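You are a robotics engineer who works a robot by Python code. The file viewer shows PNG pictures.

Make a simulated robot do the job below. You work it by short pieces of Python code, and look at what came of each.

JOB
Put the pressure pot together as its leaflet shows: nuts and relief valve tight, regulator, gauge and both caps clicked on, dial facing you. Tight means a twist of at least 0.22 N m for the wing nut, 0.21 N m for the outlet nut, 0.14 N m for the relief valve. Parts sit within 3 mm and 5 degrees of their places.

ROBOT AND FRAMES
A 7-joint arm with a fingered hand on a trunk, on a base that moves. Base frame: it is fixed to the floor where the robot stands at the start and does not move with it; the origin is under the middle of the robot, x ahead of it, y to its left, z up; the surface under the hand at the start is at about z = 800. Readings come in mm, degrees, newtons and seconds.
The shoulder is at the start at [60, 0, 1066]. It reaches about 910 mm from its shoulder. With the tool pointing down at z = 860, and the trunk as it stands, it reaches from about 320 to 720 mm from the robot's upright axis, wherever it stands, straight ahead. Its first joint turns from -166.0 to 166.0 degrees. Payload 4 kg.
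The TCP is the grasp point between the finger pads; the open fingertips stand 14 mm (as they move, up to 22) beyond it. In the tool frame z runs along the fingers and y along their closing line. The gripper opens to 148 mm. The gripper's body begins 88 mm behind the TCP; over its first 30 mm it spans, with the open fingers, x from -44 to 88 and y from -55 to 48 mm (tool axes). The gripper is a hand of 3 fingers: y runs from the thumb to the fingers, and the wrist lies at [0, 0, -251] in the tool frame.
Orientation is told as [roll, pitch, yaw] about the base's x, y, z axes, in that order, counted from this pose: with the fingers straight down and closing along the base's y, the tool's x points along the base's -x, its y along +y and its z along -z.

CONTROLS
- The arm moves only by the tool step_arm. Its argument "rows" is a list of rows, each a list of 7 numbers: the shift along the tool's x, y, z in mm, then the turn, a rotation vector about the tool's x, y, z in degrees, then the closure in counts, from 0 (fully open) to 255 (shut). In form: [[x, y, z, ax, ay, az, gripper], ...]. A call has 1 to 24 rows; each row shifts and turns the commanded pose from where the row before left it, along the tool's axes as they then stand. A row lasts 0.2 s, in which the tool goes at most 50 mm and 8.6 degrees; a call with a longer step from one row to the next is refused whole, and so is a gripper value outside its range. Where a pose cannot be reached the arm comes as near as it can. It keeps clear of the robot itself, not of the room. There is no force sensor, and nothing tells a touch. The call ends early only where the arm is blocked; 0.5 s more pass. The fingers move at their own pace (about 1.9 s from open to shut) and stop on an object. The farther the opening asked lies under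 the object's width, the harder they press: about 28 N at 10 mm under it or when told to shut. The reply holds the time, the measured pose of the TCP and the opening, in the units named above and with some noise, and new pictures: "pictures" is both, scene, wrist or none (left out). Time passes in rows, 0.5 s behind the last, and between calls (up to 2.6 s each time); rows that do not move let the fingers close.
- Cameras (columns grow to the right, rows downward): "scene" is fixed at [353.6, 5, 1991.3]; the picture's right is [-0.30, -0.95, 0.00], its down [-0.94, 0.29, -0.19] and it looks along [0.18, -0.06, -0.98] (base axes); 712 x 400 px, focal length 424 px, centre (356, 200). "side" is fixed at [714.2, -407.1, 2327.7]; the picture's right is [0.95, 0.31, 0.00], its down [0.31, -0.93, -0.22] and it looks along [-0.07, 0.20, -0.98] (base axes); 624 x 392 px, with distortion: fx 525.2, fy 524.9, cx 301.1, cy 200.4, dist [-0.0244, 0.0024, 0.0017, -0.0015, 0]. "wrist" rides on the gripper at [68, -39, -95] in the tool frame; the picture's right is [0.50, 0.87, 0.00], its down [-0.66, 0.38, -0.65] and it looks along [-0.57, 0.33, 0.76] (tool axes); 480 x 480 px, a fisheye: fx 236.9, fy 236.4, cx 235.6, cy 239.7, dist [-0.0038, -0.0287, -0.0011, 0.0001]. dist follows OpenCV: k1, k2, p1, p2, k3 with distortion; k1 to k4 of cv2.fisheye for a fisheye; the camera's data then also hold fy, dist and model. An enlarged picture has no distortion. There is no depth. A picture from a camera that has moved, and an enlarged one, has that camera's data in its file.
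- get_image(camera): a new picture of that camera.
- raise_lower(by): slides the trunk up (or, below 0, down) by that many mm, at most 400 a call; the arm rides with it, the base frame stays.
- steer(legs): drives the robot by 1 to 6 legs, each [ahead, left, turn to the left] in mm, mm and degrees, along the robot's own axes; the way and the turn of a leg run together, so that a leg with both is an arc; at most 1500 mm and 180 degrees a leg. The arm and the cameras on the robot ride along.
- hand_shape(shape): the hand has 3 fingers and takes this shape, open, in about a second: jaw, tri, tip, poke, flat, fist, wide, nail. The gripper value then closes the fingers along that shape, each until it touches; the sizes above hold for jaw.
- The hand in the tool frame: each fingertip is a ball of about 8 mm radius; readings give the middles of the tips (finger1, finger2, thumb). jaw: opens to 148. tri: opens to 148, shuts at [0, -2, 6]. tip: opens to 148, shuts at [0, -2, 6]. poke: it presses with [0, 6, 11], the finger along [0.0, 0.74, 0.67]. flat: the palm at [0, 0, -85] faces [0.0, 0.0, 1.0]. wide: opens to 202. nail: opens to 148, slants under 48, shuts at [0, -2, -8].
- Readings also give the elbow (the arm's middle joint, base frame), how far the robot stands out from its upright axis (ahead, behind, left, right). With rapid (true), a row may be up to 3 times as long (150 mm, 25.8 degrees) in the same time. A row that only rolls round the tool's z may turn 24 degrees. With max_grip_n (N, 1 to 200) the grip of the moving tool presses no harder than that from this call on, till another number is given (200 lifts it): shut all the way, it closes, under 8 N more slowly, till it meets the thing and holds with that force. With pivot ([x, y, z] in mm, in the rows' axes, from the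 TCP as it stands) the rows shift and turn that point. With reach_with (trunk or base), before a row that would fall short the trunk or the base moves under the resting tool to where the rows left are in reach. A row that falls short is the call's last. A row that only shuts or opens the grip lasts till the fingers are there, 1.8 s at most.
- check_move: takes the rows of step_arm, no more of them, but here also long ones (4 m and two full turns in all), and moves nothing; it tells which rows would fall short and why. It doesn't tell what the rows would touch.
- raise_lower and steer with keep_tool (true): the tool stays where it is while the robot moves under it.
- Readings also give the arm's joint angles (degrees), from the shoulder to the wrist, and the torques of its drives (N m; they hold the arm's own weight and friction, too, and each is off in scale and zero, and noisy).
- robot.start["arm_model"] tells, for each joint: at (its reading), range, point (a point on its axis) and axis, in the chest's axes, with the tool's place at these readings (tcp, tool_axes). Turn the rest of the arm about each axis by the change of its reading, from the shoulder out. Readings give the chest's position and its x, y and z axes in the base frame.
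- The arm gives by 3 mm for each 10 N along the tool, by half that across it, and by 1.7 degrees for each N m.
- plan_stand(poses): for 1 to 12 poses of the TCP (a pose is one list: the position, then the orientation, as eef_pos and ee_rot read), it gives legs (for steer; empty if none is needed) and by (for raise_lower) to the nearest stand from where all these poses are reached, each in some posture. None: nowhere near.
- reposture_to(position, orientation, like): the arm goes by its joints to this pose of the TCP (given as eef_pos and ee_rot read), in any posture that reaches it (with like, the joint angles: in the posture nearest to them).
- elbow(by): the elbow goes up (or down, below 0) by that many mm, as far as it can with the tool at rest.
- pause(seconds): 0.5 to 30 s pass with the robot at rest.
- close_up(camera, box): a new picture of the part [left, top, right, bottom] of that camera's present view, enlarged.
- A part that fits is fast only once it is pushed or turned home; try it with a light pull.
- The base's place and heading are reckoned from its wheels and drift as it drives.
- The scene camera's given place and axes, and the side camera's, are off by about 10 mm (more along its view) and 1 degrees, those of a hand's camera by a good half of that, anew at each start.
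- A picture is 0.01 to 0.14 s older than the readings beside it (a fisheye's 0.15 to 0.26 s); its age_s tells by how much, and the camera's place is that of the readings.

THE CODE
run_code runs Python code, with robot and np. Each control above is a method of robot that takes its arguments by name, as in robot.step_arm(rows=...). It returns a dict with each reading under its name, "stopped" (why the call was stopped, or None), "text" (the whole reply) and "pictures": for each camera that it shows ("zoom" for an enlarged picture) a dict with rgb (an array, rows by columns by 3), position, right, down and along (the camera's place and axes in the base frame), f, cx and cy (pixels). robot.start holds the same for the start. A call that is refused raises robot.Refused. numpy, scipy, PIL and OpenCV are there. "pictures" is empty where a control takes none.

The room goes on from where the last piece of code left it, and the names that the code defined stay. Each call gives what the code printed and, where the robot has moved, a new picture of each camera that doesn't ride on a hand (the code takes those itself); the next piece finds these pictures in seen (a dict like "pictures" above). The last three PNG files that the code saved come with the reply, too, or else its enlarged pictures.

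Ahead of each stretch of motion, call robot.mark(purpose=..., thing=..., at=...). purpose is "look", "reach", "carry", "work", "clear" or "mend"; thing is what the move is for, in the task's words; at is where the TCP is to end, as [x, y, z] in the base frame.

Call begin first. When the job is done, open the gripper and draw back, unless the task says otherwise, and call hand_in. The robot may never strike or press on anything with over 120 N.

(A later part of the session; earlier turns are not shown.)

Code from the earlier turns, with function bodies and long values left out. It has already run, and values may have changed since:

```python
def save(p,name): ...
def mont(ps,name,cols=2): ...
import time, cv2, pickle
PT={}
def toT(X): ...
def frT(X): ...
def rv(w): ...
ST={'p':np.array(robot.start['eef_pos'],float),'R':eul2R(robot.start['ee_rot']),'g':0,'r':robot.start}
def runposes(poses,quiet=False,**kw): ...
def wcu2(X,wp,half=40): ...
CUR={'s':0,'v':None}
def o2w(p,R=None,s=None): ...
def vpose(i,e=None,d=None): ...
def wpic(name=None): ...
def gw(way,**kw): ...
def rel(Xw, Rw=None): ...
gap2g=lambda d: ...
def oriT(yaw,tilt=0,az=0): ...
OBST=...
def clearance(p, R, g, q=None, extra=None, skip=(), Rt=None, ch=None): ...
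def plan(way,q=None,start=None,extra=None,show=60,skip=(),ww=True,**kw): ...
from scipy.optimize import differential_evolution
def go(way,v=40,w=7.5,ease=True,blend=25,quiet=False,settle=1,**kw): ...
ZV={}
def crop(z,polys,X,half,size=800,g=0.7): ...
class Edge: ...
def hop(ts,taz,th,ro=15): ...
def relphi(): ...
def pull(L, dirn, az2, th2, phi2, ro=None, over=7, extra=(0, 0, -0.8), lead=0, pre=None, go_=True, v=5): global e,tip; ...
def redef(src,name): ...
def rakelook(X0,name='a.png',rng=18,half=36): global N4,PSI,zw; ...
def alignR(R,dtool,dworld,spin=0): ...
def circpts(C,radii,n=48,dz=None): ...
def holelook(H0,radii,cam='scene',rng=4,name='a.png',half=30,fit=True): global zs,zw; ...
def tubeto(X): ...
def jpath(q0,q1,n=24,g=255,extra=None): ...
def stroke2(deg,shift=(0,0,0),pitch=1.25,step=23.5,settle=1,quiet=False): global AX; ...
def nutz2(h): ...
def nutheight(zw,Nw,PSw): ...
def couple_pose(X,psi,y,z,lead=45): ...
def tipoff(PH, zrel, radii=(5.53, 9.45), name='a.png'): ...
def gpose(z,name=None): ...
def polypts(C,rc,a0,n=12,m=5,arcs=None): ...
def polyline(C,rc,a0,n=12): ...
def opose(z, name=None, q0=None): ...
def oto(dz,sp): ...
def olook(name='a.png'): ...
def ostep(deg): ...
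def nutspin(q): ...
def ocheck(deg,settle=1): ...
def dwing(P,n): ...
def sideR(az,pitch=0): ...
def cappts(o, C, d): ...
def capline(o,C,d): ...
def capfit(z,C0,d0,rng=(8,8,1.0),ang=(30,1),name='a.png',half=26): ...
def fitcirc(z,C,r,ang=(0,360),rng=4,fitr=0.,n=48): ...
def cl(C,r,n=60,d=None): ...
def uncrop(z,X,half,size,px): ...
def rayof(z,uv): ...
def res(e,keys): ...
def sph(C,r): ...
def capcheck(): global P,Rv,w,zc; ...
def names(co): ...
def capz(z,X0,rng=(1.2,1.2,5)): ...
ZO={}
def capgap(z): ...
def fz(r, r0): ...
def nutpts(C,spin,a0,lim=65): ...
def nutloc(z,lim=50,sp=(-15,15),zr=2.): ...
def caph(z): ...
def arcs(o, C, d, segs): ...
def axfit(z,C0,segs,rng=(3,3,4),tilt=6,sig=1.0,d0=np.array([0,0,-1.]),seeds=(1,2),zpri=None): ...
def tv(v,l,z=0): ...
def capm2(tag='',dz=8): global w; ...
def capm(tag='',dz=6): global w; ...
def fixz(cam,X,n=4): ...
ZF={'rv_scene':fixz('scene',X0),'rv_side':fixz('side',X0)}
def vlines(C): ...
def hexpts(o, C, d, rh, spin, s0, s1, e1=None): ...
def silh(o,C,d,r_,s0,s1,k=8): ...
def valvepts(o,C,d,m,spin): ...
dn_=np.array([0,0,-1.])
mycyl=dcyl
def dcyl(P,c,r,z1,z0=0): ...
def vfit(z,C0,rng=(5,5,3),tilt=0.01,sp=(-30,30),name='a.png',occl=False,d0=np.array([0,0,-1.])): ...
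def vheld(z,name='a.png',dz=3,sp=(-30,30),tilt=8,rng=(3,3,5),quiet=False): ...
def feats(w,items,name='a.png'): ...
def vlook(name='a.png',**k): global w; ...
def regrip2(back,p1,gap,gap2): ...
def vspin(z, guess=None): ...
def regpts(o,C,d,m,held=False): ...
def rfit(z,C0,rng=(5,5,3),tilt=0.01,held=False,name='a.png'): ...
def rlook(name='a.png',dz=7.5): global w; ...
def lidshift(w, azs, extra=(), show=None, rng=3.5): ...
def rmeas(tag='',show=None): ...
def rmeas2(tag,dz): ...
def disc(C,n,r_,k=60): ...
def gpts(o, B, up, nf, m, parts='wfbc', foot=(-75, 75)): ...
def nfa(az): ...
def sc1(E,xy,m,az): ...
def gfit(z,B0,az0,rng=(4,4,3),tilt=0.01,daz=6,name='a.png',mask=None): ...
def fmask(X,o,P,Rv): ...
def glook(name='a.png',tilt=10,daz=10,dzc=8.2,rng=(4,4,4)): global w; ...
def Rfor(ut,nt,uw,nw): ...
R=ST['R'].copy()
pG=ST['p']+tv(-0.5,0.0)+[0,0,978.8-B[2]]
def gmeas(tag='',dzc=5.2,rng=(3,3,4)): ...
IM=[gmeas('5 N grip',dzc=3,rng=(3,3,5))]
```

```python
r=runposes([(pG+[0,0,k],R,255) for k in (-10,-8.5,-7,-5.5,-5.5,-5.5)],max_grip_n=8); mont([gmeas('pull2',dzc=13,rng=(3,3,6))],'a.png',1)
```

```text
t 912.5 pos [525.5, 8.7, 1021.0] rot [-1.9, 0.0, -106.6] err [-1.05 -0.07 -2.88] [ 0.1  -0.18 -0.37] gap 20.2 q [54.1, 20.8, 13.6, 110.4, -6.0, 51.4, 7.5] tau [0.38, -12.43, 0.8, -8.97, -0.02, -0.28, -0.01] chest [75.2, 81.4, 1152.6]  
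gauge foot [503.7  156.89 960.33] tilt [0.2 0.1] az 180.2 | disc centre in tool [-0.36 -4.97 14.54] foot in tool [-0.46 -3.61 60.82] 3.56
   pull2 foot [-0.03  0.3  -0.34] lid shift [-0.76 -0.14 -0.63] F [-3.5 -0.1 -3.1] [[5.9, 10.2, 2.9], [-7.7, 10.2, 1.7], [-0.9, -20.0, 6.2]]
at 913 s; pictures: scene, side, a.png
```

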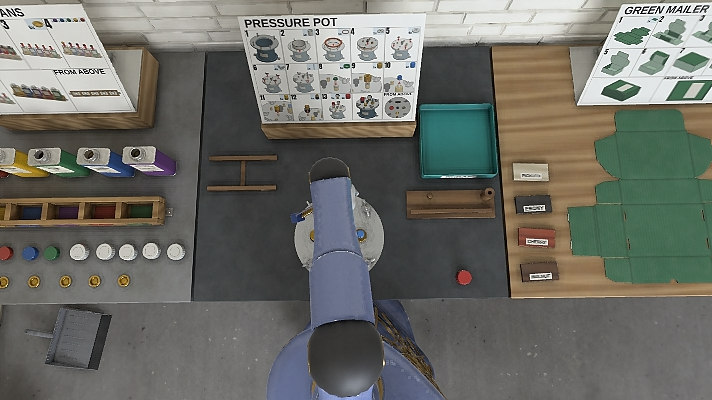

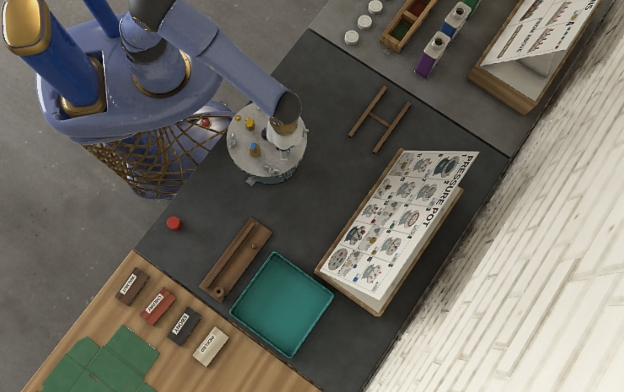

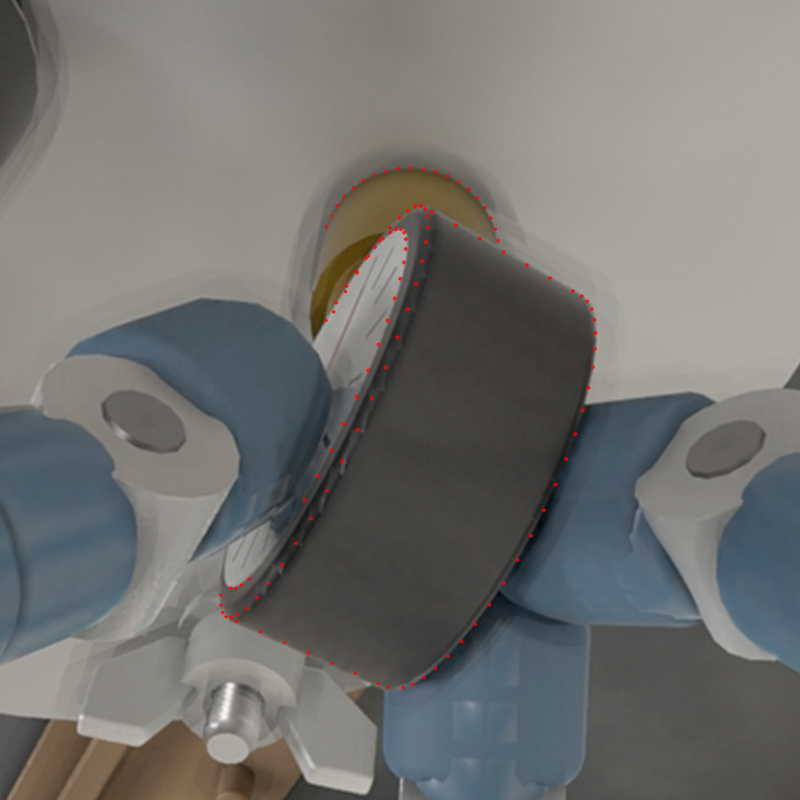

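```python
ZF['rc_scene']=fixz('scene',PT['rc']); ZF['rc_side']=fixz('side',PT['rc'])
def rcpts(o,C,d,m,held=False):
    r_,ch,H=m
    X,T=arcs(o,C,d,[(r_-ch,0,-60,60,18),(r_-0.2,ch,70,290,30),(r_,H,-35 if held else -75,35 if held else 75,22)])
    if not held: X3,T3=silh(o,C,d,r_,ch+2,H-2); X+=X3; T+=T3
    return X,T
ZZ=[ZO['rc'],ZO['rc3'],ZV['rc'],ZO['rc2'],ZF['rc_scene'],ZF['rc_side']]; EE=[Edge(zz,1.2) for zz in ZZ]; B0=frT([345,-174,798.2])
def sc1(E,xy,m):
    X,T=rcpts(E.o,B0+[xy[0],xy[1],m[2]],dn_,m); X=np.vstack(X); return E.sc(X,np.vstack(T))/len(X)
m=np.array([17.7,0.8,33.]); XY=[None]*6
for it in range(3):
    for i,E in enumerate(EE): XY[i]=differential_evolution(lambda q:-sc1(E,q,m),[(-6,6)]*2,seed=1,popsize=20,maxiter=40,tol=1e-3,polish=False).x
    s=differential_evolution(lambda q:-sum(sc1(E,XY[i]+q[3+2*i:5+2*i],q[:3]) for i,E in enumerate(EE)),[(16.8,18.8),(0.3,2.),(27,38)]+[(-1.2,1.2)]*12,seed=1,popsize=8,maxiter=80,tol=1e-3,polish=False,x0=list(m)+[0]*12,recombination=0.5); m=s.x[:3]; XY=[XY[i]+s.x[3+2*i:5+2*i] for i in range(6)]
    print(m.round(2),[toT(B0+[*xy,0])[:2].round(1) for xy in XY],-s.fun)
mont([crop(zz,rcpts(E.o,B0+[*xy,m[2]],dn_,m)[0],B0+[0,0,18],34,620) for zz,E,xy in zip(ZZ,EE,XY)],'a.png',3)
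```

```text
[18.36  0.41 32.76] [array([ 342.4, -176.2]), array([ 344.7, -177.8]), array([ 345.9, -172.1]), array([ 342.1, -173. ]), array([ 344.6, -175.2]), array([ 344.1, -174.8])] 22.669464029929202
[18.36  0.41 32.76] [array([ 342.4, -176.3]), array([ 344.6, -177.8]), array([ 345.9, -172.1]), array([ 342.1, -173. ]), array([ 344.7, -175.2]), array([ 344. , -174.8])] 22.703402255026045
[18.36  0.41 32.76] [array([ 342.4, -176.3]), array([ 344.6, -177.8]), array([ 345.9, -172.1]), array([ 342.1, -173. ]), array([ 344.7, -175.2]), array([ 344. , -174.8])] 22.703402255026045
at 913 s; pictures: a.png
```

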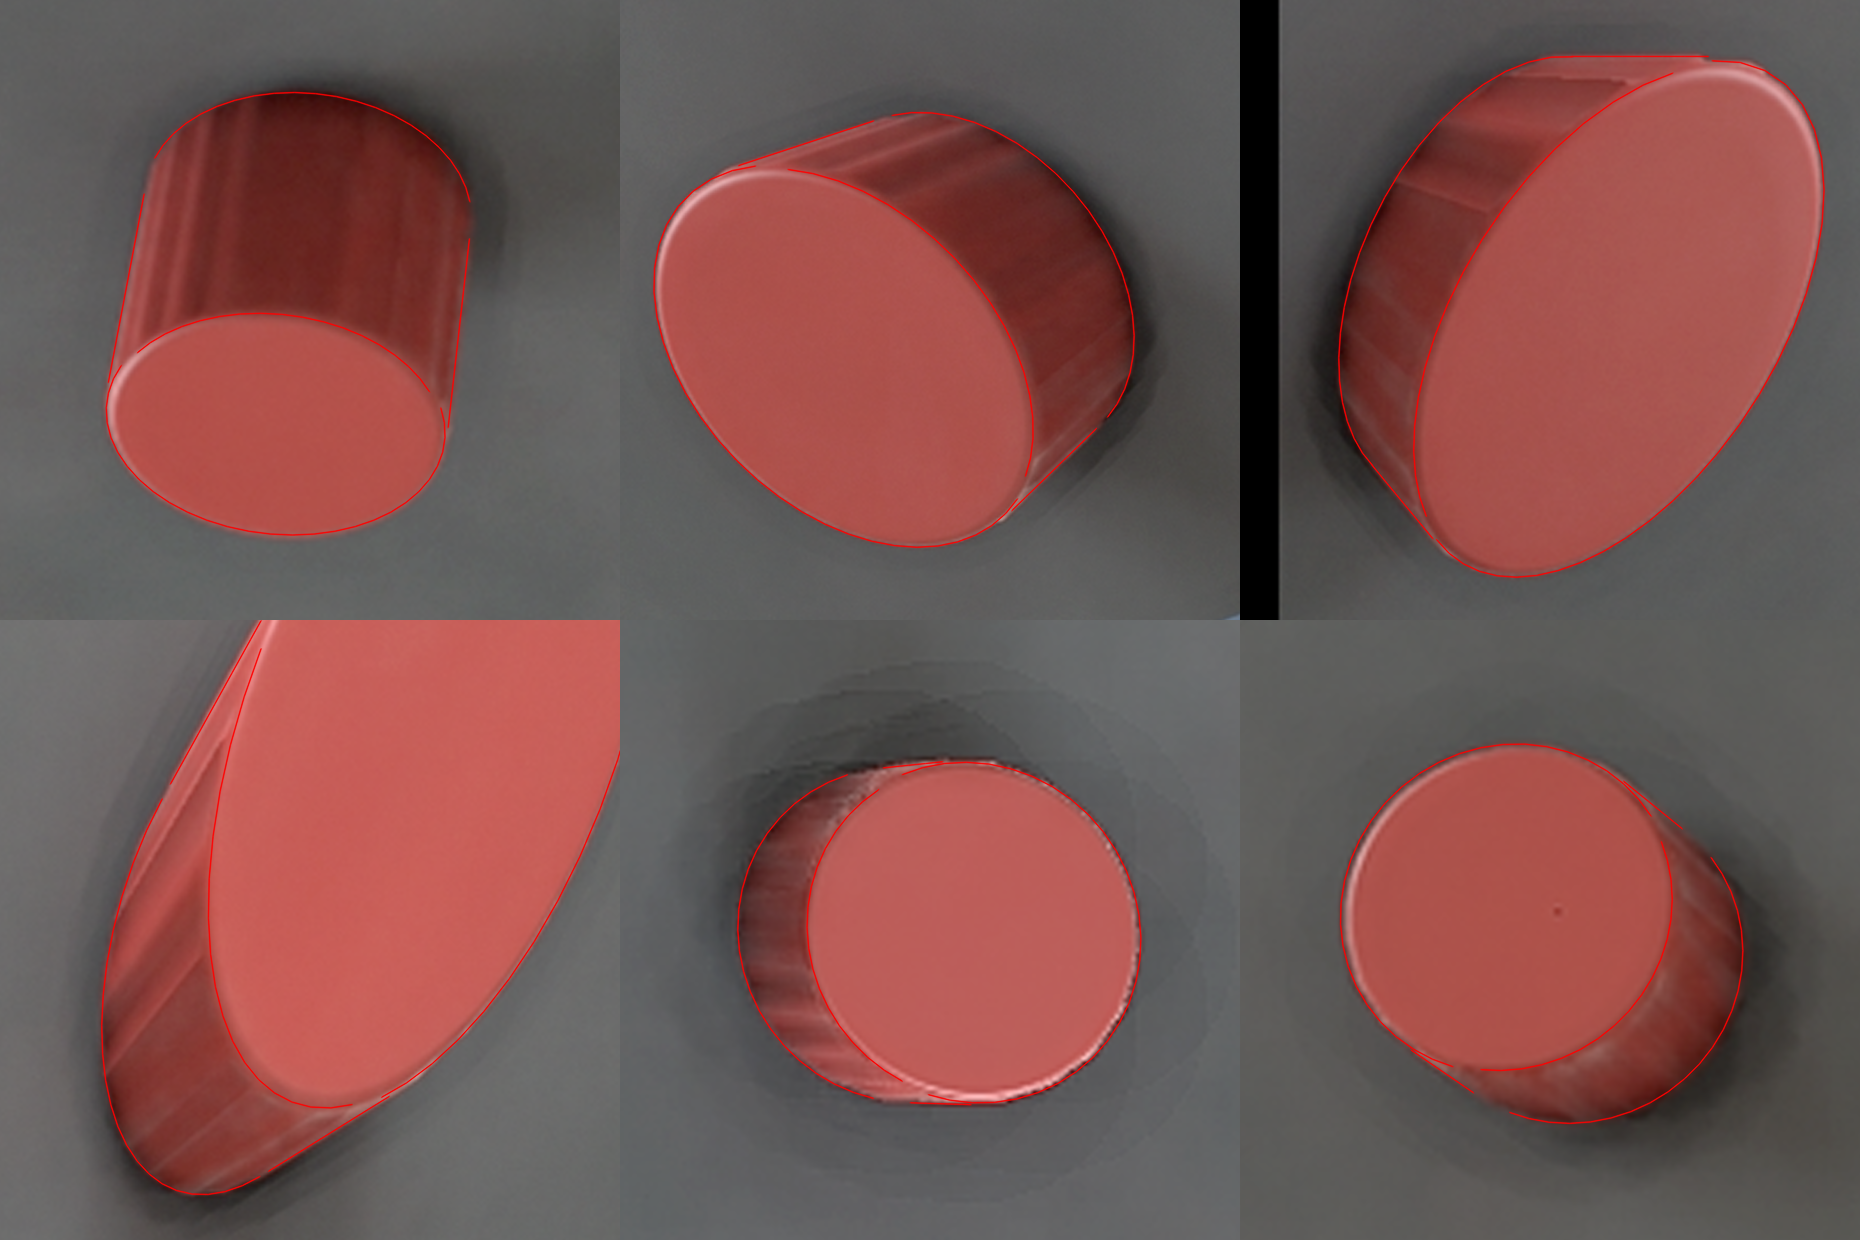

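```python
CM=np.array([18.35,0.45,32.8]); PT['rc']=frT([344.4,-175.0,831.0]); OBST['rc']=mycyl((344.4,-175),18.4,798,831)
OBST['gaug']=lambda P:np.minimum(np.linalg.norm(np.maximum(np.stack([np.hypot(P[:,1]-157,P[:,2]-1007.6)-21.7,np.abs(P[:,0]-504.5)-9.4],1),0),axis=1),mycyl((504.5,157),11,961,990)(P))
for yaw in (238,250):
  for zt in (1018,1012):
    for g_ in (34,50): print(yaw,zt,g_,{k:v for k,v in clearance(np.array([PT['R'][0],PT['R'][1],zt]),oriT(yaw),gap2g(g_),skip=('regu',)).items() if v[0]<25})
Pc,Rc_=o2w(ST['p'],ST['R']); RC2=oriT(255)
way=[(Pc+[0,0,36],oriT(269),gap2g(48),14),(frT([480,80,1076]),oriT(266),gap2g(56),40),(frT([385,-80,1030]),oriT(260),gap2g(64),45),(PT['rc']+[0,0,80],RC2,gap2g(66),45),(PT['rc']+[0,0,28],RC2,gap2g(66),25)]
ps,Q=plan(way,start=(ST['p'],ST['R'],gap2g(44)),show=50); print(gw(way+[(PT['rc']+[0,0,-6],RC2,gap2g(50),25)],check=True))
```

```text
238 1018 34 {'pot': (13.2, 'f2tip'), 'knob': (11.5, 'f2tip')}
238 1018 50 {'pot': (8.4, 'f2tip'), 'wings': (22.5, 'f1tip'), 'knob': (6.8, 'f2tip')}
238 1012 34 {'pot': (9.6, 'f2tip'), 'wings': (22.1, 'f1tip'), 'knob': (7.9, 'f2tip')}
238 1012 50 {'pot': (3.4, 'f2tip'), 'wings': (17.7, 'f1tip'), 'knob': (1.6, 'f2tip')}
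250 1018 34 {'pot': (13.6, 'f2tip'), 'knob': (12.0, 'f2tip')}
250 1018 50 {'pot': (8.9, 'f2tip'), 'knob': (7.4, 'f2tip')}
250 1012 34 {'pot': (10.1, 'f2tip'), 'wings': (24.9, 'f1tip'), 'knob': (8.5, 'f2tip')}
250 1012 50 {'pot': (4.1, 'f2tip'), 'wings': (21.9, 'f1tip'), 'knob': (2.5, 'f2tip')}
rows 16 q end [ 88.  39. -11. 118.  18.  24. -53.] qmin [ 52.   9. -14. 110.  -5.  24. -53.] qmax [ 88.  39.  13. 122.  18.  56.   7.] {'table': (46.7, 'f1tip', 15), 'pot': (26.9, 'thtip', 0), 'studs': (45.2, 'f1tip', 0), 'tube': (40.0, 'thtip', 4), 'wings': (45.7, 'f1tip', 0), 'on': (47.9, 'thtip', 0), 'cap': (33.5, 'thtip', 3), 'rc': (23.5, 'f1tip', 15), 'knob': (25.7, 'thtip', 0), 'regu': (40.5, 'thlink', 0), 'gaug': (6.4, 'f2tip', 0)}
every row is in reach
fingertips at the last pose, as now bent (base frame): [[284.0, -263.0, 822.0], [277.0, -274.0, 823.0], [255.0, -253.0, 819.0]]
at 913 s; pictures: scene, side
```

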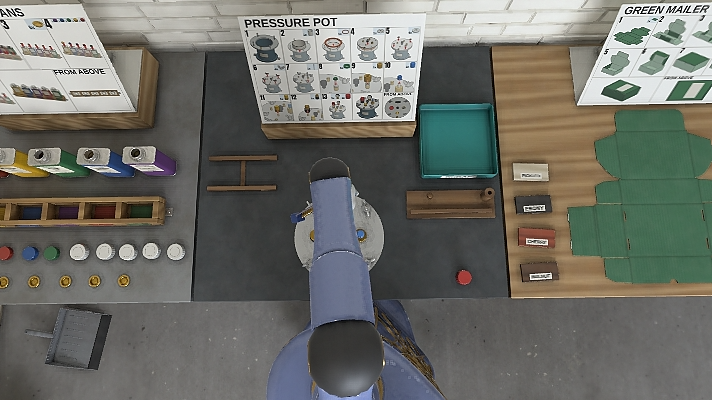

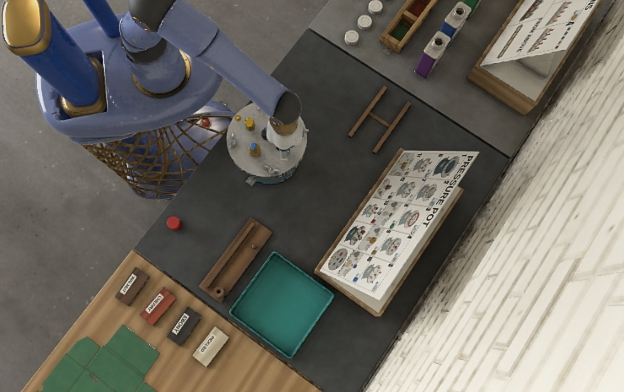

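```python
for yaw in range(190,300,10): print(yaw,min((v[0],k) for k,v in clearance(np.array([PT['R'][0],PT['R'][1],1016]),oriT(yaw),gap2g(48),skip=('regu',)).items()),end='; ')
robot.mark(purpose='clear',thing='gauge',at=[float(x) for x in Pc+[0,0,36]])
r=runposes([(ST['p'].copy(),ST['R'].copy(),gap2g(44))],max_grip_n=200)
w=wpic(); P,Rv=vpose(CUR['v']); B,up,nf,img=glook(None,tilt=4,daz=6,dzc=16,rng=(3,3,5))
robot.mark(purpose='reach',thing='red cap',at=[float(x) for x in PT['rc']+[0,0,-5]])
r=gw(way,settle=2)
w=wpic('w.png'); P,Rv=vpose(CUR['v'])
def cfit(z,C0,rng=(5,5,3),tilt=0.01,held=False,name='a.png'):
    E=Edge(z,1.0); P,Rv=vpose(z['view'])
    def geo(q): return C0+q[:3],rv([q[3],q[4],0])@np.array([0,0,-1.])
    X=np.vstack(rcpts(E.o,C0,dn_,CM,held)[0]); keep=fmask(X,E.o,P,Rv) if held else np.ones(len(X),bool)
    def sc(q):
        X,T=rcpts(E.o,*geo(q),CM,held); return -E.sc(np.vstack(X)[keep],np.vstack(T)[keep])/keep.sum()
    s=min((differential_evolution(sc,[(-x,x) for x in rng]+[(-tilt,tilt)]*2,seed=k,popsize=20,maxiter=80,tol=2e-4,polish=False) for k in (1,2)),key=lambda s:s.fun); C,d=geo(s.x)
    im=crop(z,rcpts(E.o,C,d,CM,held)[0],C+14*d,36,700)
    if name: mont([im],name,1)
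    print('red cap top',toT(C).round(2),'rim',toT(C+CM[2]*d).round(2),'tilt',np.degrees(toT(d))[:2].round(1),'in tool',(Rv.T@(C-P)).round(2),(Rv.T@d).round(3),round(-s.fun,2)); return C,d,im
C,d,im=cfit(wcu2(PT['rc']-[0,0,14],w,60),PT['rc'],name=None); mont([im,img],'a.png')
```

```text
190 (15.6, 'gaug'); 200 (16.2, 'knob'); 210 (11.7, 'knob'); 220 (8.2, 'knob'); 230 (6.1, 'knob'); 240 (5.4, 'knob'); 250 (6.1, 'knob'); 260 (8.3, 'knob'); 270 (11.8, 'knob'); 280 (14.2, 'gaug'); 290 (12.0, 'gaug'); t 913.9 pos [526.6, 7.2, 1024.3] rot [-1.9, 0.0, -106.6] err [ 0.05 -1.57  0.42] [ 0.1  -0.18 -0.37] gap 43.5 q [54.1, 20.8, 13.6, 110.1, -5.9, 51.7, 7.5] tau [0.39, -10.47, 0.68, -6.23, 0.05, 0.07, -0.01] chest [75.0, 81.4, 1152.7]  
gauge foot [504.51 155.9  962.25] tilt [0.2 0.1] az 180.0 | disc centre in tool [-0.22 -5.63 15.94] foot in tool [-0.33 -4.24 62.22] 3.82
t 917.7 pos [272.3, -262.7, 859.3] rot [-0.1, 0.0, -121.7] err [-0.58  0.33  0.3 ] [ 0.05  0.09 -0.18] gap 65.7 q [94.7, 38.8, -3.0, 118.1, 4.6, 23.2, -41.2] tau [-0.29, -12.33, -0.23, -3.58, 0.08, -0.04, 0.02] chest [73.8, 82.9, 1153.7]  
red cap top [ 345.11 -174.92  831.18] rim [ 345.1  -174.93  798.38] tilt [-0. -0.] in tool [ 0.28  1.38 28.11] [-0.  0.  1.] 4.15
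at 918 s; pictures: scene, side, w.png, a.png
```

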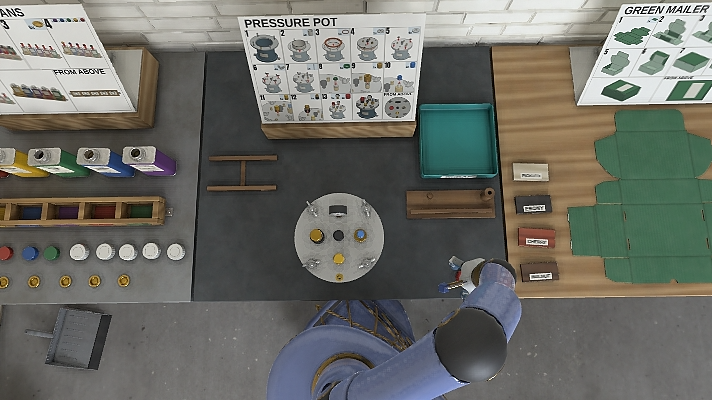

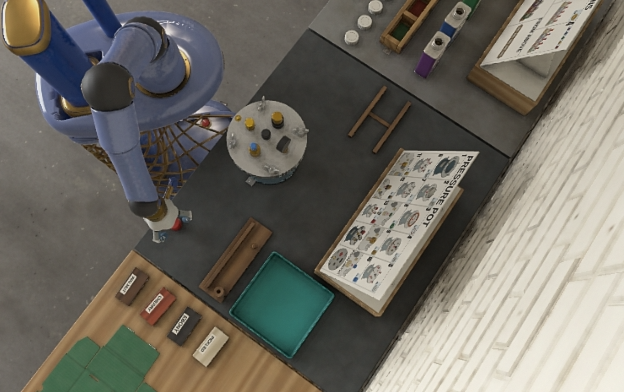

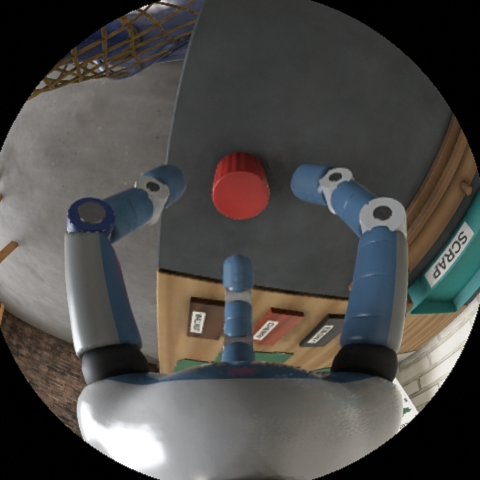

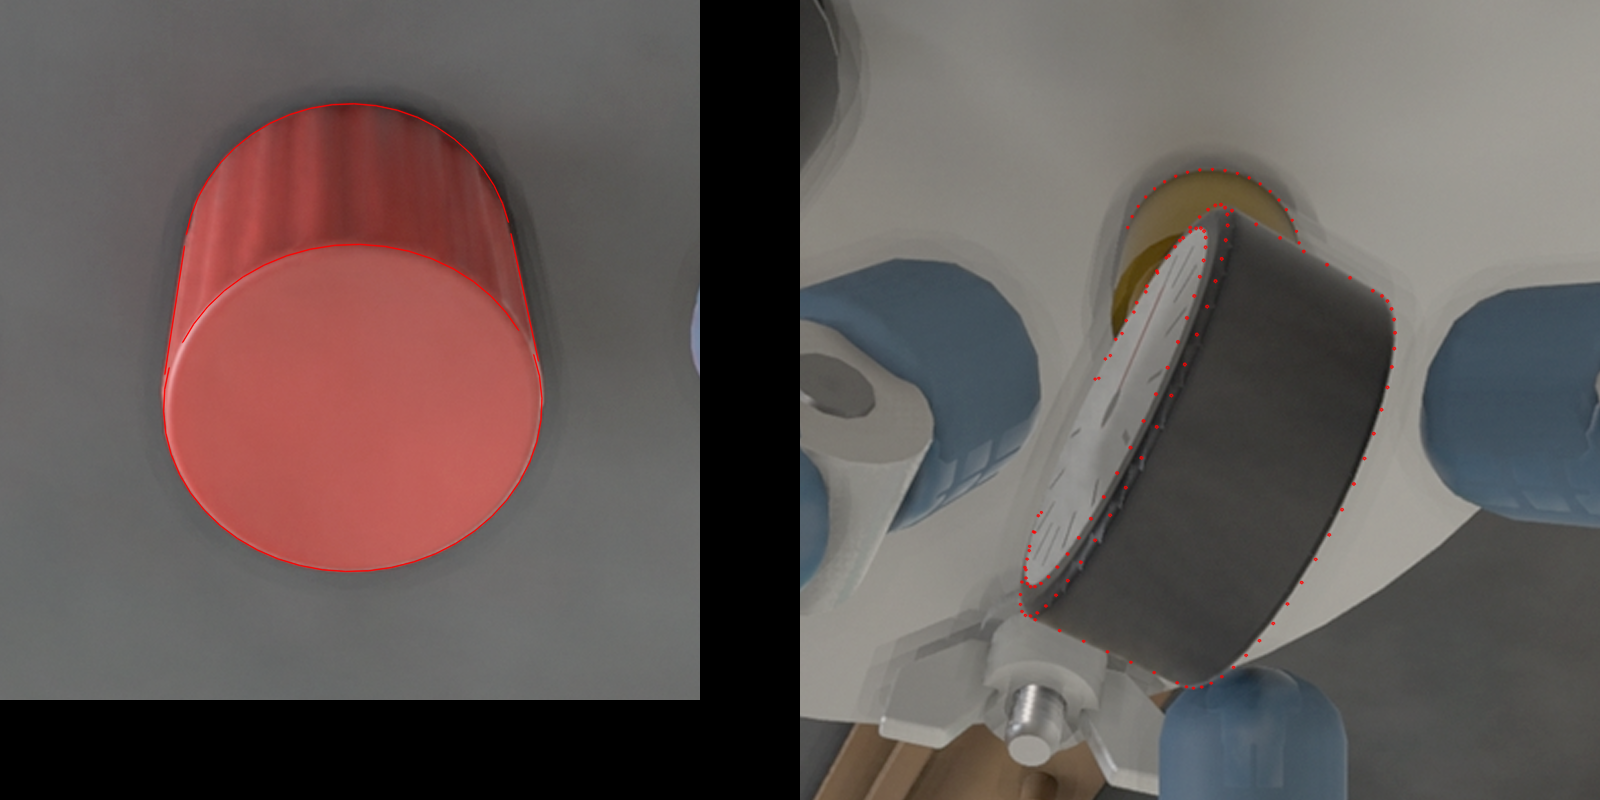

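```python
pv=rel(C+[0,0,-4.5]); R=ST['R'].copy()
r=go([(pv+[0,0,12],R,gap2g(55),12),(pv,R,gap2g(48),7)],settle=1)
r=runposes([(pv,R,255)]*1,max_grip_n=14); print(r['fingertips'])
robot.mark(purpose='carry',thing='red cap',at=[float(PT['R'][0]),float(PT['R'][1]),1020.])
r=runposes([(pv+[0,0,k],R,255) for k in (5,15,30,45,55,55,55)],max_grip_n=14); print(r['fingertips'])
def clook(name='a.png',dz=4.5,rng=(3,3,4),tilt=8):
    global w
    w=wpic(); P,Rv=vpose(CUR['v']); return cfit(wcu2(P-[0,0,8],w,72),P+[0,0,dz],rng=rng,tilt=tilt,held=True,name=name)
C,d,im=clook()
```

```text
t 919.3 pos [273.2, -263.1, 826.6] rot [-0.1, 0.0, -121.7] err [-0.97  0.39  0.22] [ 0.05  0.09 -0.18] gap 48.0 q [94.9, 44.0, -2.5, 116.8, 5.0, 19.3, -41.3] tau [0.29, -12.96, -0.45, -3.25, 0.03, 0.03, -0.01] chest [73.9, 82.9, 1153.7]  
t 920.5 pos [273.1, -263.1, 826.5] rot [-0.1, 0.0, -121.7] err [-1.07  0.39  0.12] [ 0.05  0.09 -0.18] gap 33.4 q [94.9, 44.0, -2.5, 116.8, 5.0, 19.3, -41.3] tau [0.43, -12.47, -0.21, -3.56, 0.01, 0.02, -0.01] chest [73.9, 82.9, 1153.7]  
[[19.3, 11.3, 5.3], [-18.9, 10.7, 4.8], [-0.1, -25.2, 4.8]]
t 922.0 pos [272.4, -262.8, 882.0] rot [-0.1, -0.1, -121.7] err [-1.77  0.69  0.62] [-0.03  0.14 -0.18] gap 33.0 q [94.1, 35.6, -3.5, 118.3, 4.4, 26.2, -40.8] tau [0.66, -11.88, -0.51, -4.3, 0.01, 0.14, -0.04] chest [73.9, 82.9, 1153.7]  
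[[19.3, 11.3, 5.3], [-18.9, 10.7, 4.8], [-0.1, -25.2, 4.8]]
red cap top [ 341.36 -175.24  888.14] rim [ 342.13 -175.21  855.35] tilt [1.4 0.1] in tool [-0.99 -2.35 -6.14] [0.01 0.02 1.  ] 3.92
at 922 s; pictures: scene, side, a.png
```

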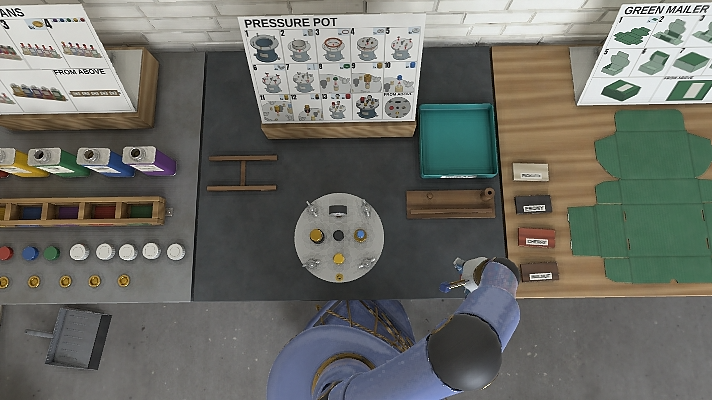

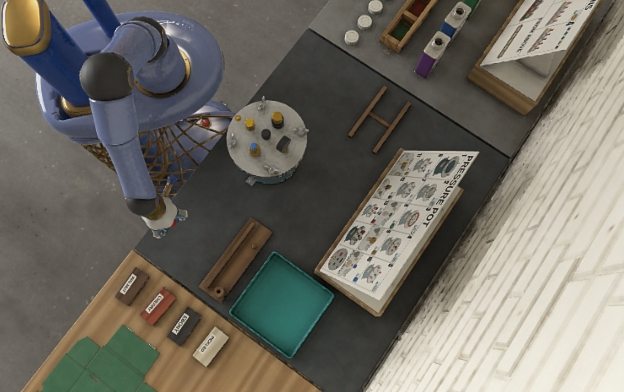

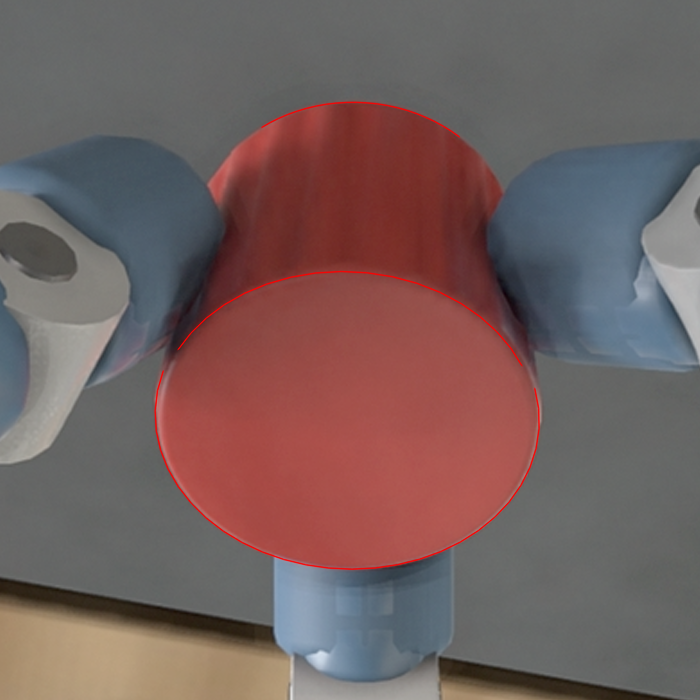

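```python
P,Rv=vpose(CUR['v']); CTp=Rv.T@(C-P); CD=Rv.T@d; CF=CTp+CM[2]*CD
REGT=np.array([PT['R'][0],PT['R'][1],1013.0])
RCn=alignR(oriT(276),CD,dn_); Pn=REGT+[0,0,30]-RCn@CF
way=[(frT([356,-120,1000]),oriT(259),255,45),(frT([390,20,1088]),oriT(266),255,45),(frT([435,175,1092]),oriT(274),255,40),(Pn,RCn,255,20)]
ex=np.array([list(CTp+16*CD)+[24]]); OBST.pop('rc',None)
ps,Q=plan([(a,b,gap2g(33),c) for a,b,_,c in way],start=(ST['p'],ST['R'],gap2g(33)),extra=ex,show=50); print(gw(way,check=True))
```

```text
rows 14 q end [ 43.   8.  10. 119.  -2.  55.   7.] qmin [ 43.  -2.  -7. 119.  -2.  29. -41.] qmax [ 92.  32.  11. 126.   5.  57.   7.] {'tube': (44.1, 'held', 9), 'cap': (37.1, 'held', 9), 'knob': (48.6, 'held', 13), 'regu': (22.5, 'held', 13), 'gaug': (45.9, 'f2tip', 13)}
every row is in reach
fingertips at the last pose, as now bent (base frame): [[497.0, 93.0, 1064.0], [489.0, 55.0, 1064.0], [458.0, 81.0, 1065.0]]
at 922 s; pictures: scene, side
```

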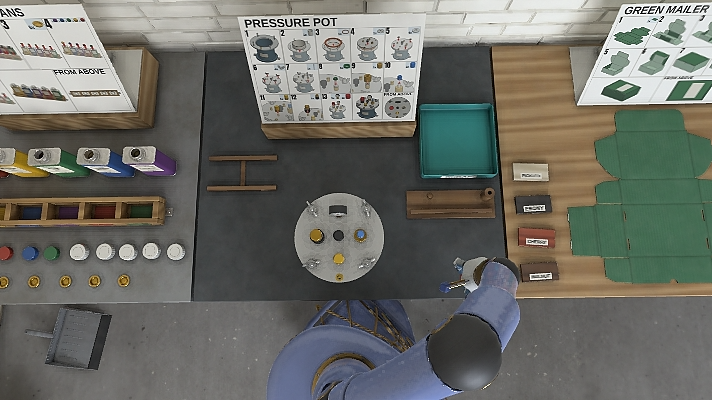

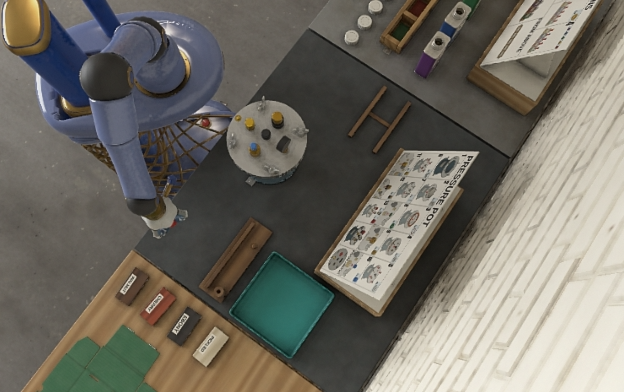

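```python
r=gw(way,settle=3,max_grip_n=14); print(r['fingertips'])
C,d,im=clook(None,dz=6); save(w,'w.png')
RAZ=(80,110,150,185,215)
s=lidshift(w,RAZ,[(PT['Y'],9.55)],show='b.png'); print('lid shift',toT(s).round(2))
zr=wcu2(REGT-[0,0,20],w,45); E=Edge(zr,1.0)
def rp(q): return arcs(E.o,REGT+q,dn_,[(12.6,0,-60,60,14),(13.95,1.35,-70,70,16),(16.8,21.7,-90,90,22),(16.8,34.5,-70,70,16),(16.8,52,-70,70,22)])
q=differential_evolution(lambda q:-E.sc(*[np.vstack(a) for a in rp(q)])+((q[2]-s[2])/0.3)**2,[(-3,3)]*3,seed=1,popsize=25,maxiter=70,tol=3e-4,polish=False).x; print('regulator top',toT(REGT+q).round(2),toT(q).round(2))
mont([im,crop(zr,rp(q)[0],REGT-[0,0,20],30,700)],'a.png')
```

```text
t 925.5 pos [481.8, 77.1, 1068.7] rot [-1.5, -0.6, -100.7] err [-0.46  0.73 -0.9 ] [-0.07  0.13 -0.19] gap 33.6 q [55.8, 8.3, 23.9, 118.7, -4.6, 55.3, 9.9] tau [0.34, -7.9, 0.07, -6.13, 0.13, -0.03, -0.05] chest [74.0, 80.9, 1151.3]  
[[19.3, 11.3, 5.3], [-19.2, 9.7, 4.7], [-0.1, -25.2, 4.8]]
red cap top [ 446.42  209.83 1075.06] rim [ 445.92  209.47 1042.26] tilt [-0.9 -0.6] in tool [-0.57 -1.78 -6.31] [0.   0.01 1.  ] 3.73
lid shift [-0.01  1.38  0.18]
regulator top [ 445.9   210.39 1013.13] [-0.64  1.61  0.13]
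at 926 s; pictures: scene, side, w.png, b.png, a.png
```

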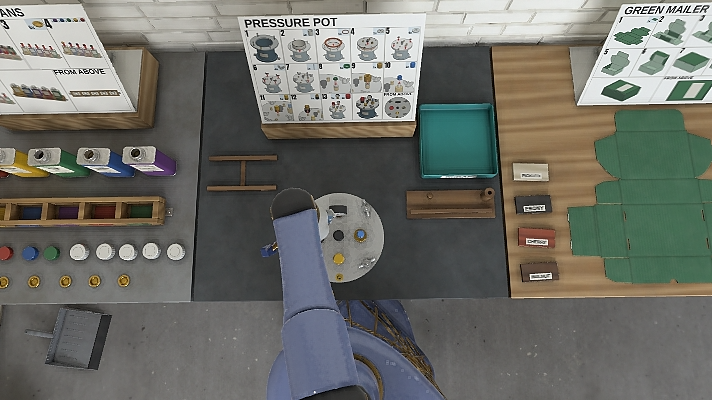

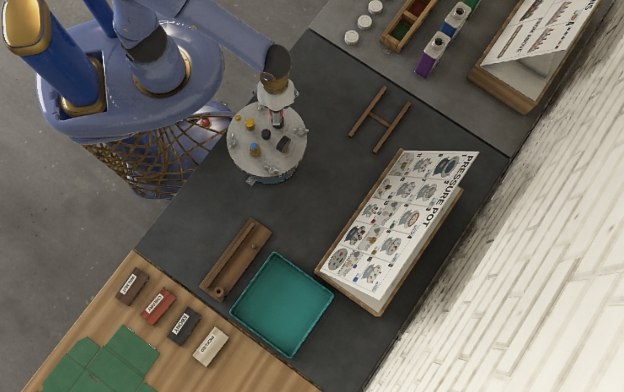

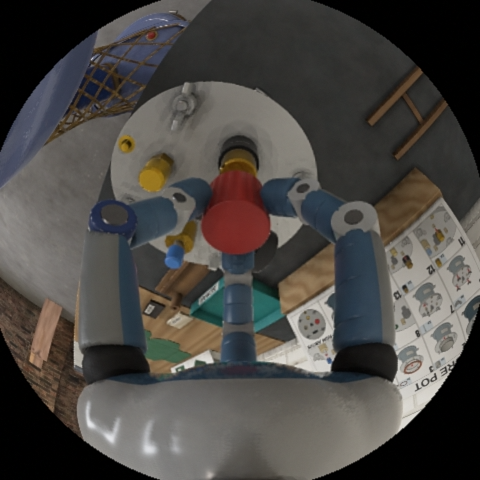

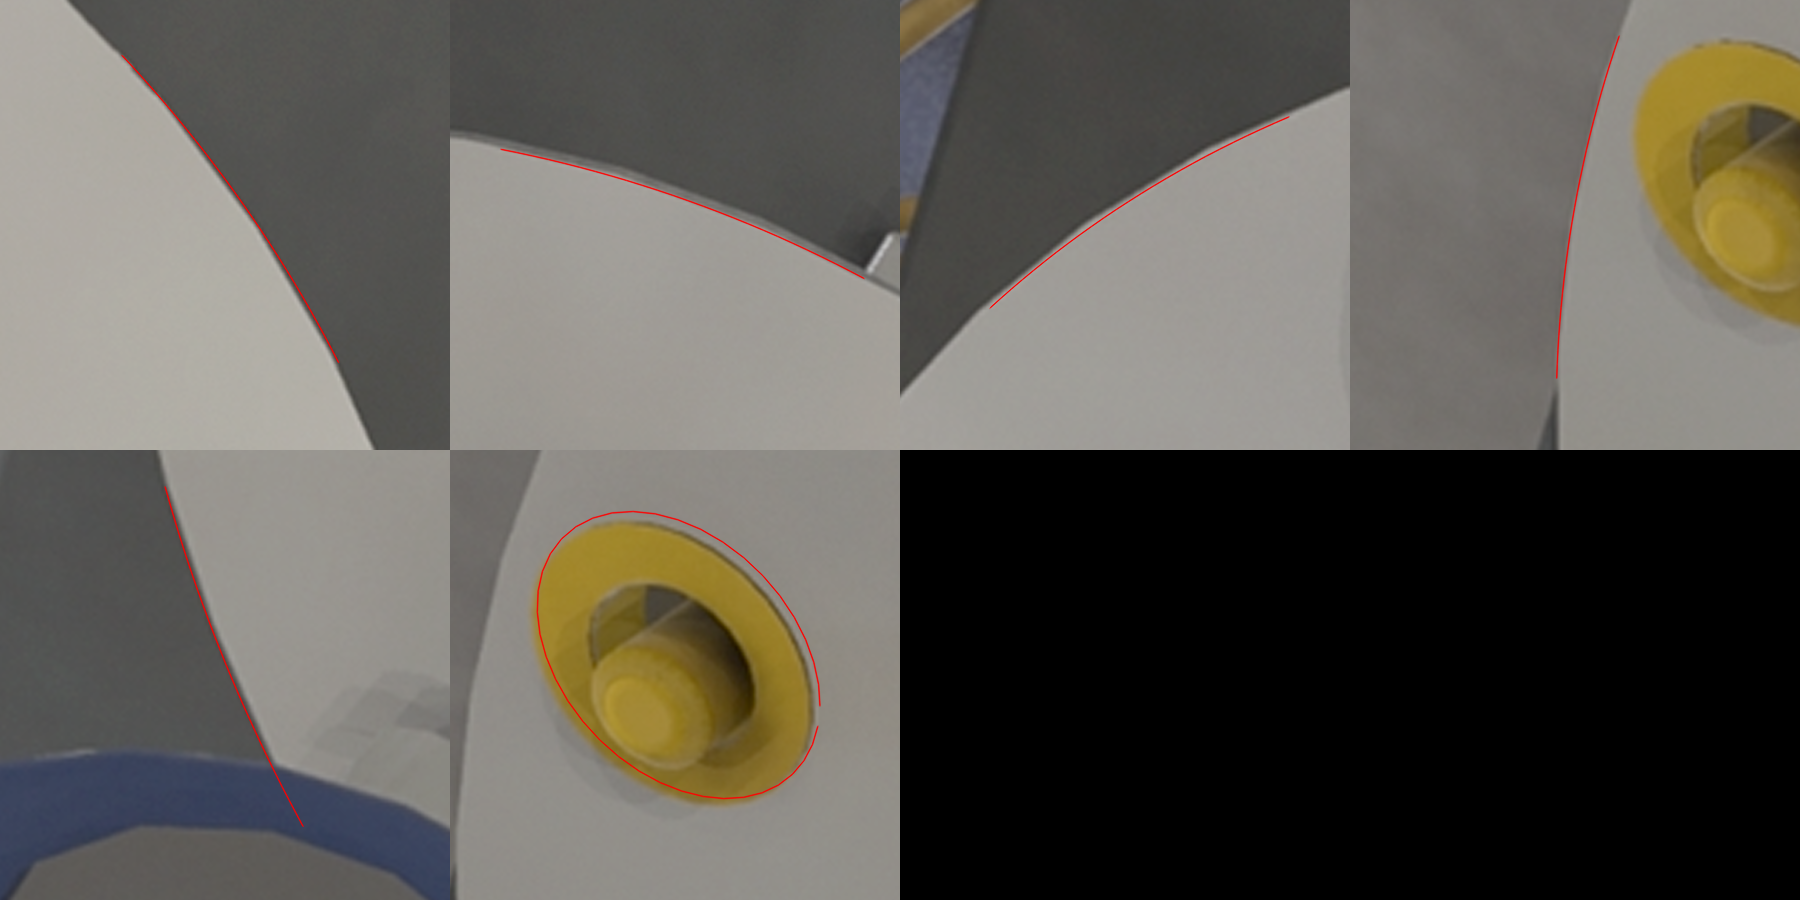

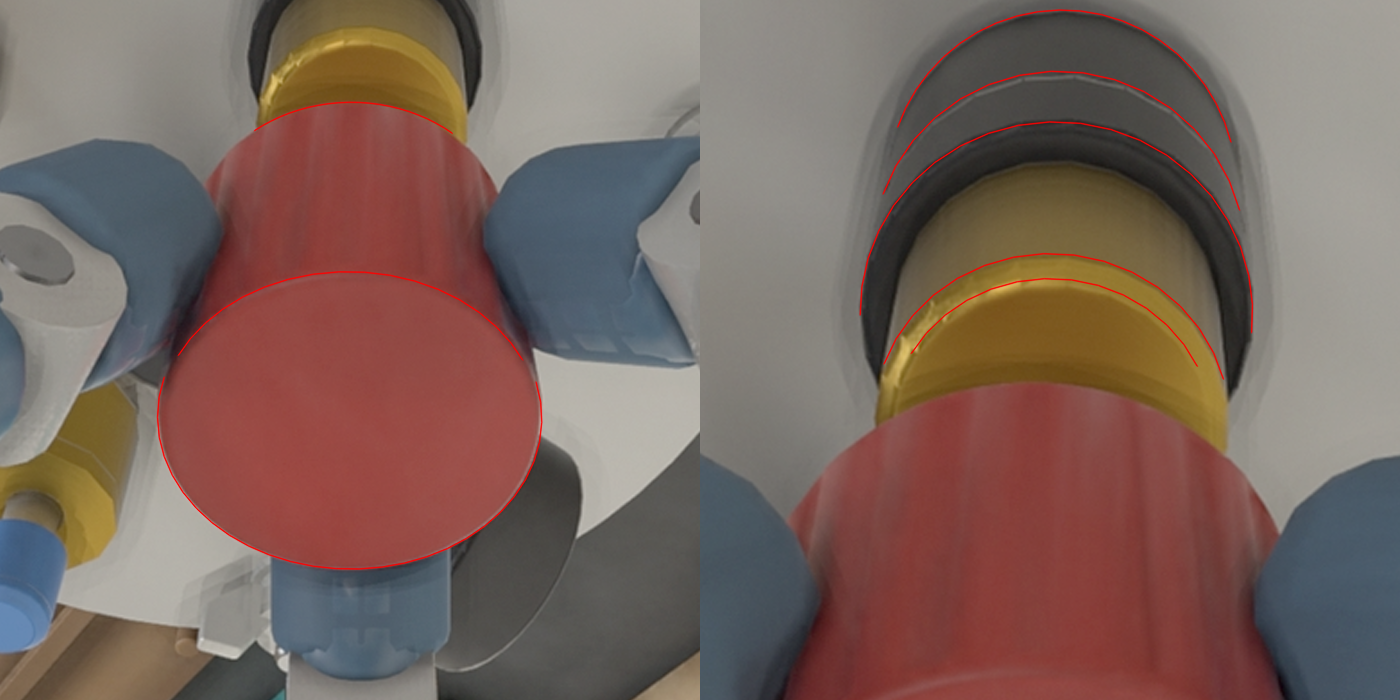

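```python
R=ST['R'].copy(); rim=C+CM[2]*d; pC=ST['p']+tv(0.1,0.7)+[0,0,1013.1-rim[2]]
r=runposes([(pC+[0,0,k],R,255) for k in (25,16,8,4,1.5,-0.5,-2.5,-5,-9,-12,-12,-12)],max_grip_n=14); r_a=r
def cmeas(tag='',dz=6.3,rng=(3,3,4)):
    C,d,im=clook(None,dz=dz,rng=rng,tilt=4); s=lidshift(w,(80,110,150,185),[(PT['Y']+frT([0.2,-0.7,0]),9.55)]); f=C+CM[2]*d-s
    print('  ',tag,'rim',(toT(f)-[*toT(PT['R'])[:2],991.3]).round(2),'lid shift',toT(s).round(2),'F',toT(fz(ST['r'],r_a)).round(1),ST['r']['fingertips']); return im
mont([cmeas('on')],'a.png',1)
```

```text
t 928.0 pos [483.6, 76.4, 1028.6] rot [-1.5, -0.6, -100.7] err [ 1.04 -0.62  0.16] [-0.07  0.13 -0.19] gap 33.6 q [54.2, 12.7, 23.0, 121.8, -7.2, 48.3, 12.4] tau [0.39, -8.6, 0.7, -5.98, 0.06, 0.09, -0.06] chest [74.0, 80.9, 1151.3]  
red cap top [ 447.79  209.15 1034.85] rim [ 447.62  209.09 1002.05] tilt [-0.3 -0.1] in tool [-1.03 -2.39 -6.18] [0.01 0.02 1.  ] 4.15
   on rim [0.23 0.2  9.79] lid shift [0.86 0.11 0.96] F [0. 0. 0.] [[19.3, 11.3, 5.3], [-19.2, 9.7, 4.7], [-0.1, -25.2, 4.8]]
at 928 s; pictures: scene, side, a.png
```

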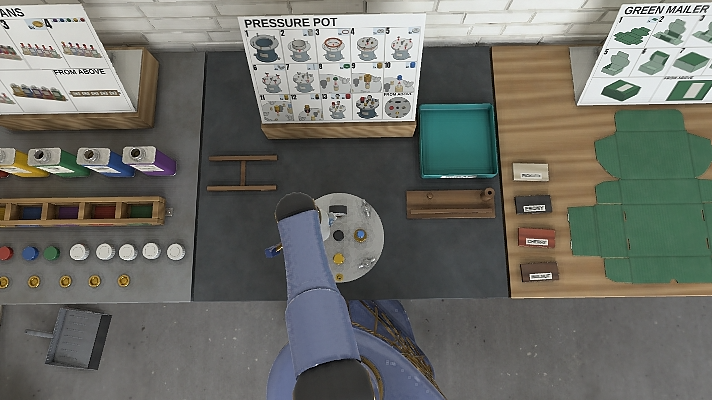

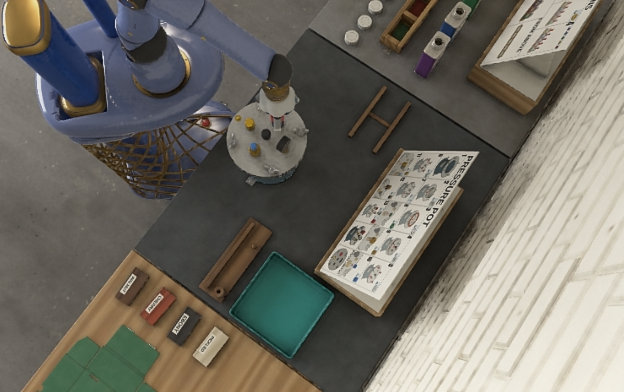

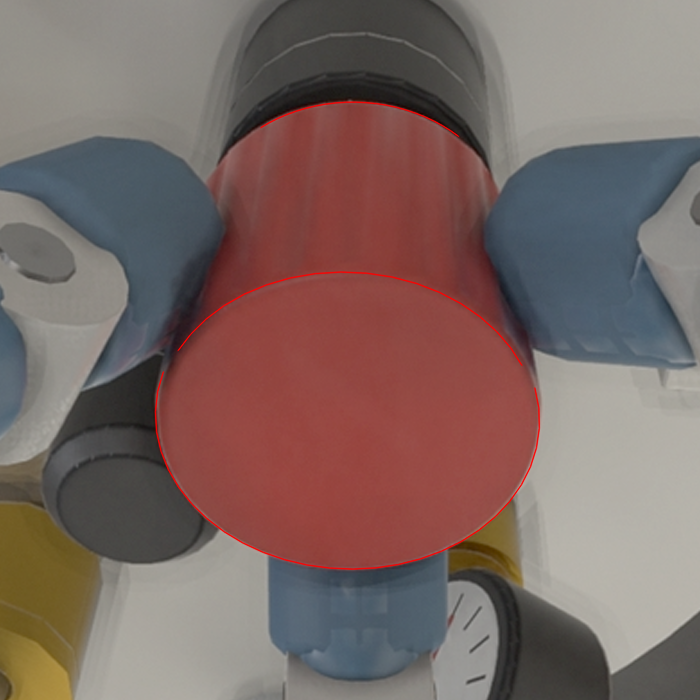

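```python
robot.mark(purpose='work',thing='red cap',at=[float(PT['R'][0]),float(PT['R'][1]),1018.])
IM=[]
for ks in ((-15,-19,-22,-24,-24),(-27,-30,-30),(-33,-36,-36)):
    r=runposes([(pC+[0,0,k],R,gap2g(25)) for k in ks],max_grip_n=200); IM.append(cmeas(str(ks[-1]),dz=8,rng=(3,3,5)))
    if fz(r,r_a)[2]>24: break
mont([cv2.resize(i,(600,600)) for i in IM],'a.png',3)
```

```text
t 929.2 pos [481.7, 76.3, 1019.2] rot [-1.4, -0.6, -100.7] err [-0.86 -0.72  2.76] [-0.09  0.03 -0.19] gap 34.1 q [53.8, 13.8, 22.6, 122.4, -7.9, 46.5, 13.0] tau [0.08, -6.55, 0.43, -4.14, 0.03, -0.38, 0.02] chest [73.6, 80.8, 1151.4]  
red cap top [ 446.15  208.54 1026.36] rim [445.74 208.42 993.56] tilt [-0.7 -0.2] in tool [-1.03 -2.24 -7.1 ] [0.01 0.01 1.  ] 3.91
   -24 rim [0.18 0.2  1.45] lid shift [-0.98 -0.55  0.81] F [-0.1 -0.3  6.8] [[17.8, 10.3, 4.7], [-17.9, 10.2, 4.3], [0.8, -24.0, 5.2]]
t 930.0 pos [482.6, 76.1, 1016.3] rot [-1.2, -0.5, -100.8] err [ 0.04 -0.92  5.86] [-0.02 -0.19 -0.29] gap 34.4 q [53.7, 14.1, 22.4, 122.6, -8.1, 46.0, 13.2] tau [0.04, -3.4, 0.34, -1.21, 0.18, -0.44, -0.02] chest [71.9, 82.1, 1153.8]  
red cap top [ 446.7   208.33 1024.47] rim [446.85 208.61 991.67] tilt [0.3 0.5] in tool [-1.26 -2.63 -8.11] [0.02 0.03 1.  ] 3.76
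   -30 rim [ 0.27 -0.05  0.82] lid shift [ 0.04 -0.12 -0.45] F [ 1.  -0.5 16. ] [[17.5, 9.9, 4.3], [-17.9, 10.2, 4.3], [0.8, -24.0, 5.2]]
t 930.8 pos [483.1, 75.8, 1014.5] rot [-1.2, -0.6, -100.7] err [ 0.54 -1.22 10.06] [-0.12 -0.17 -0.19] gap 35.8 q [53.5, 14.4, 22.3, 122.6, -8.3, 45.8, 13.3] tau [-0.22, 0.52, -0.31, 2.66, 0.2, -0.72, 0.02] chest [73.1, 81.9, 1152.9]  
red cap top [ 447.24  208.31 1024.13] rim [447.33 208.45 991.33] tilt [0.2 0.2] in tool [-1.16 -2.68 -9.56] [0.01 0.02 1.  ] 3.95
   -36 rim [ 0.13 -0.02  0.91] lid shift [ 0.67 -0.3  -0.88] F [ 2.3 -0.2 28. ] [[17.6, 11.1, 4.1], [-17.2, 10.1, 3.7], [0.2, -24.3, 4.5]]
at 931 s; pictures: scene, side, a.png
```

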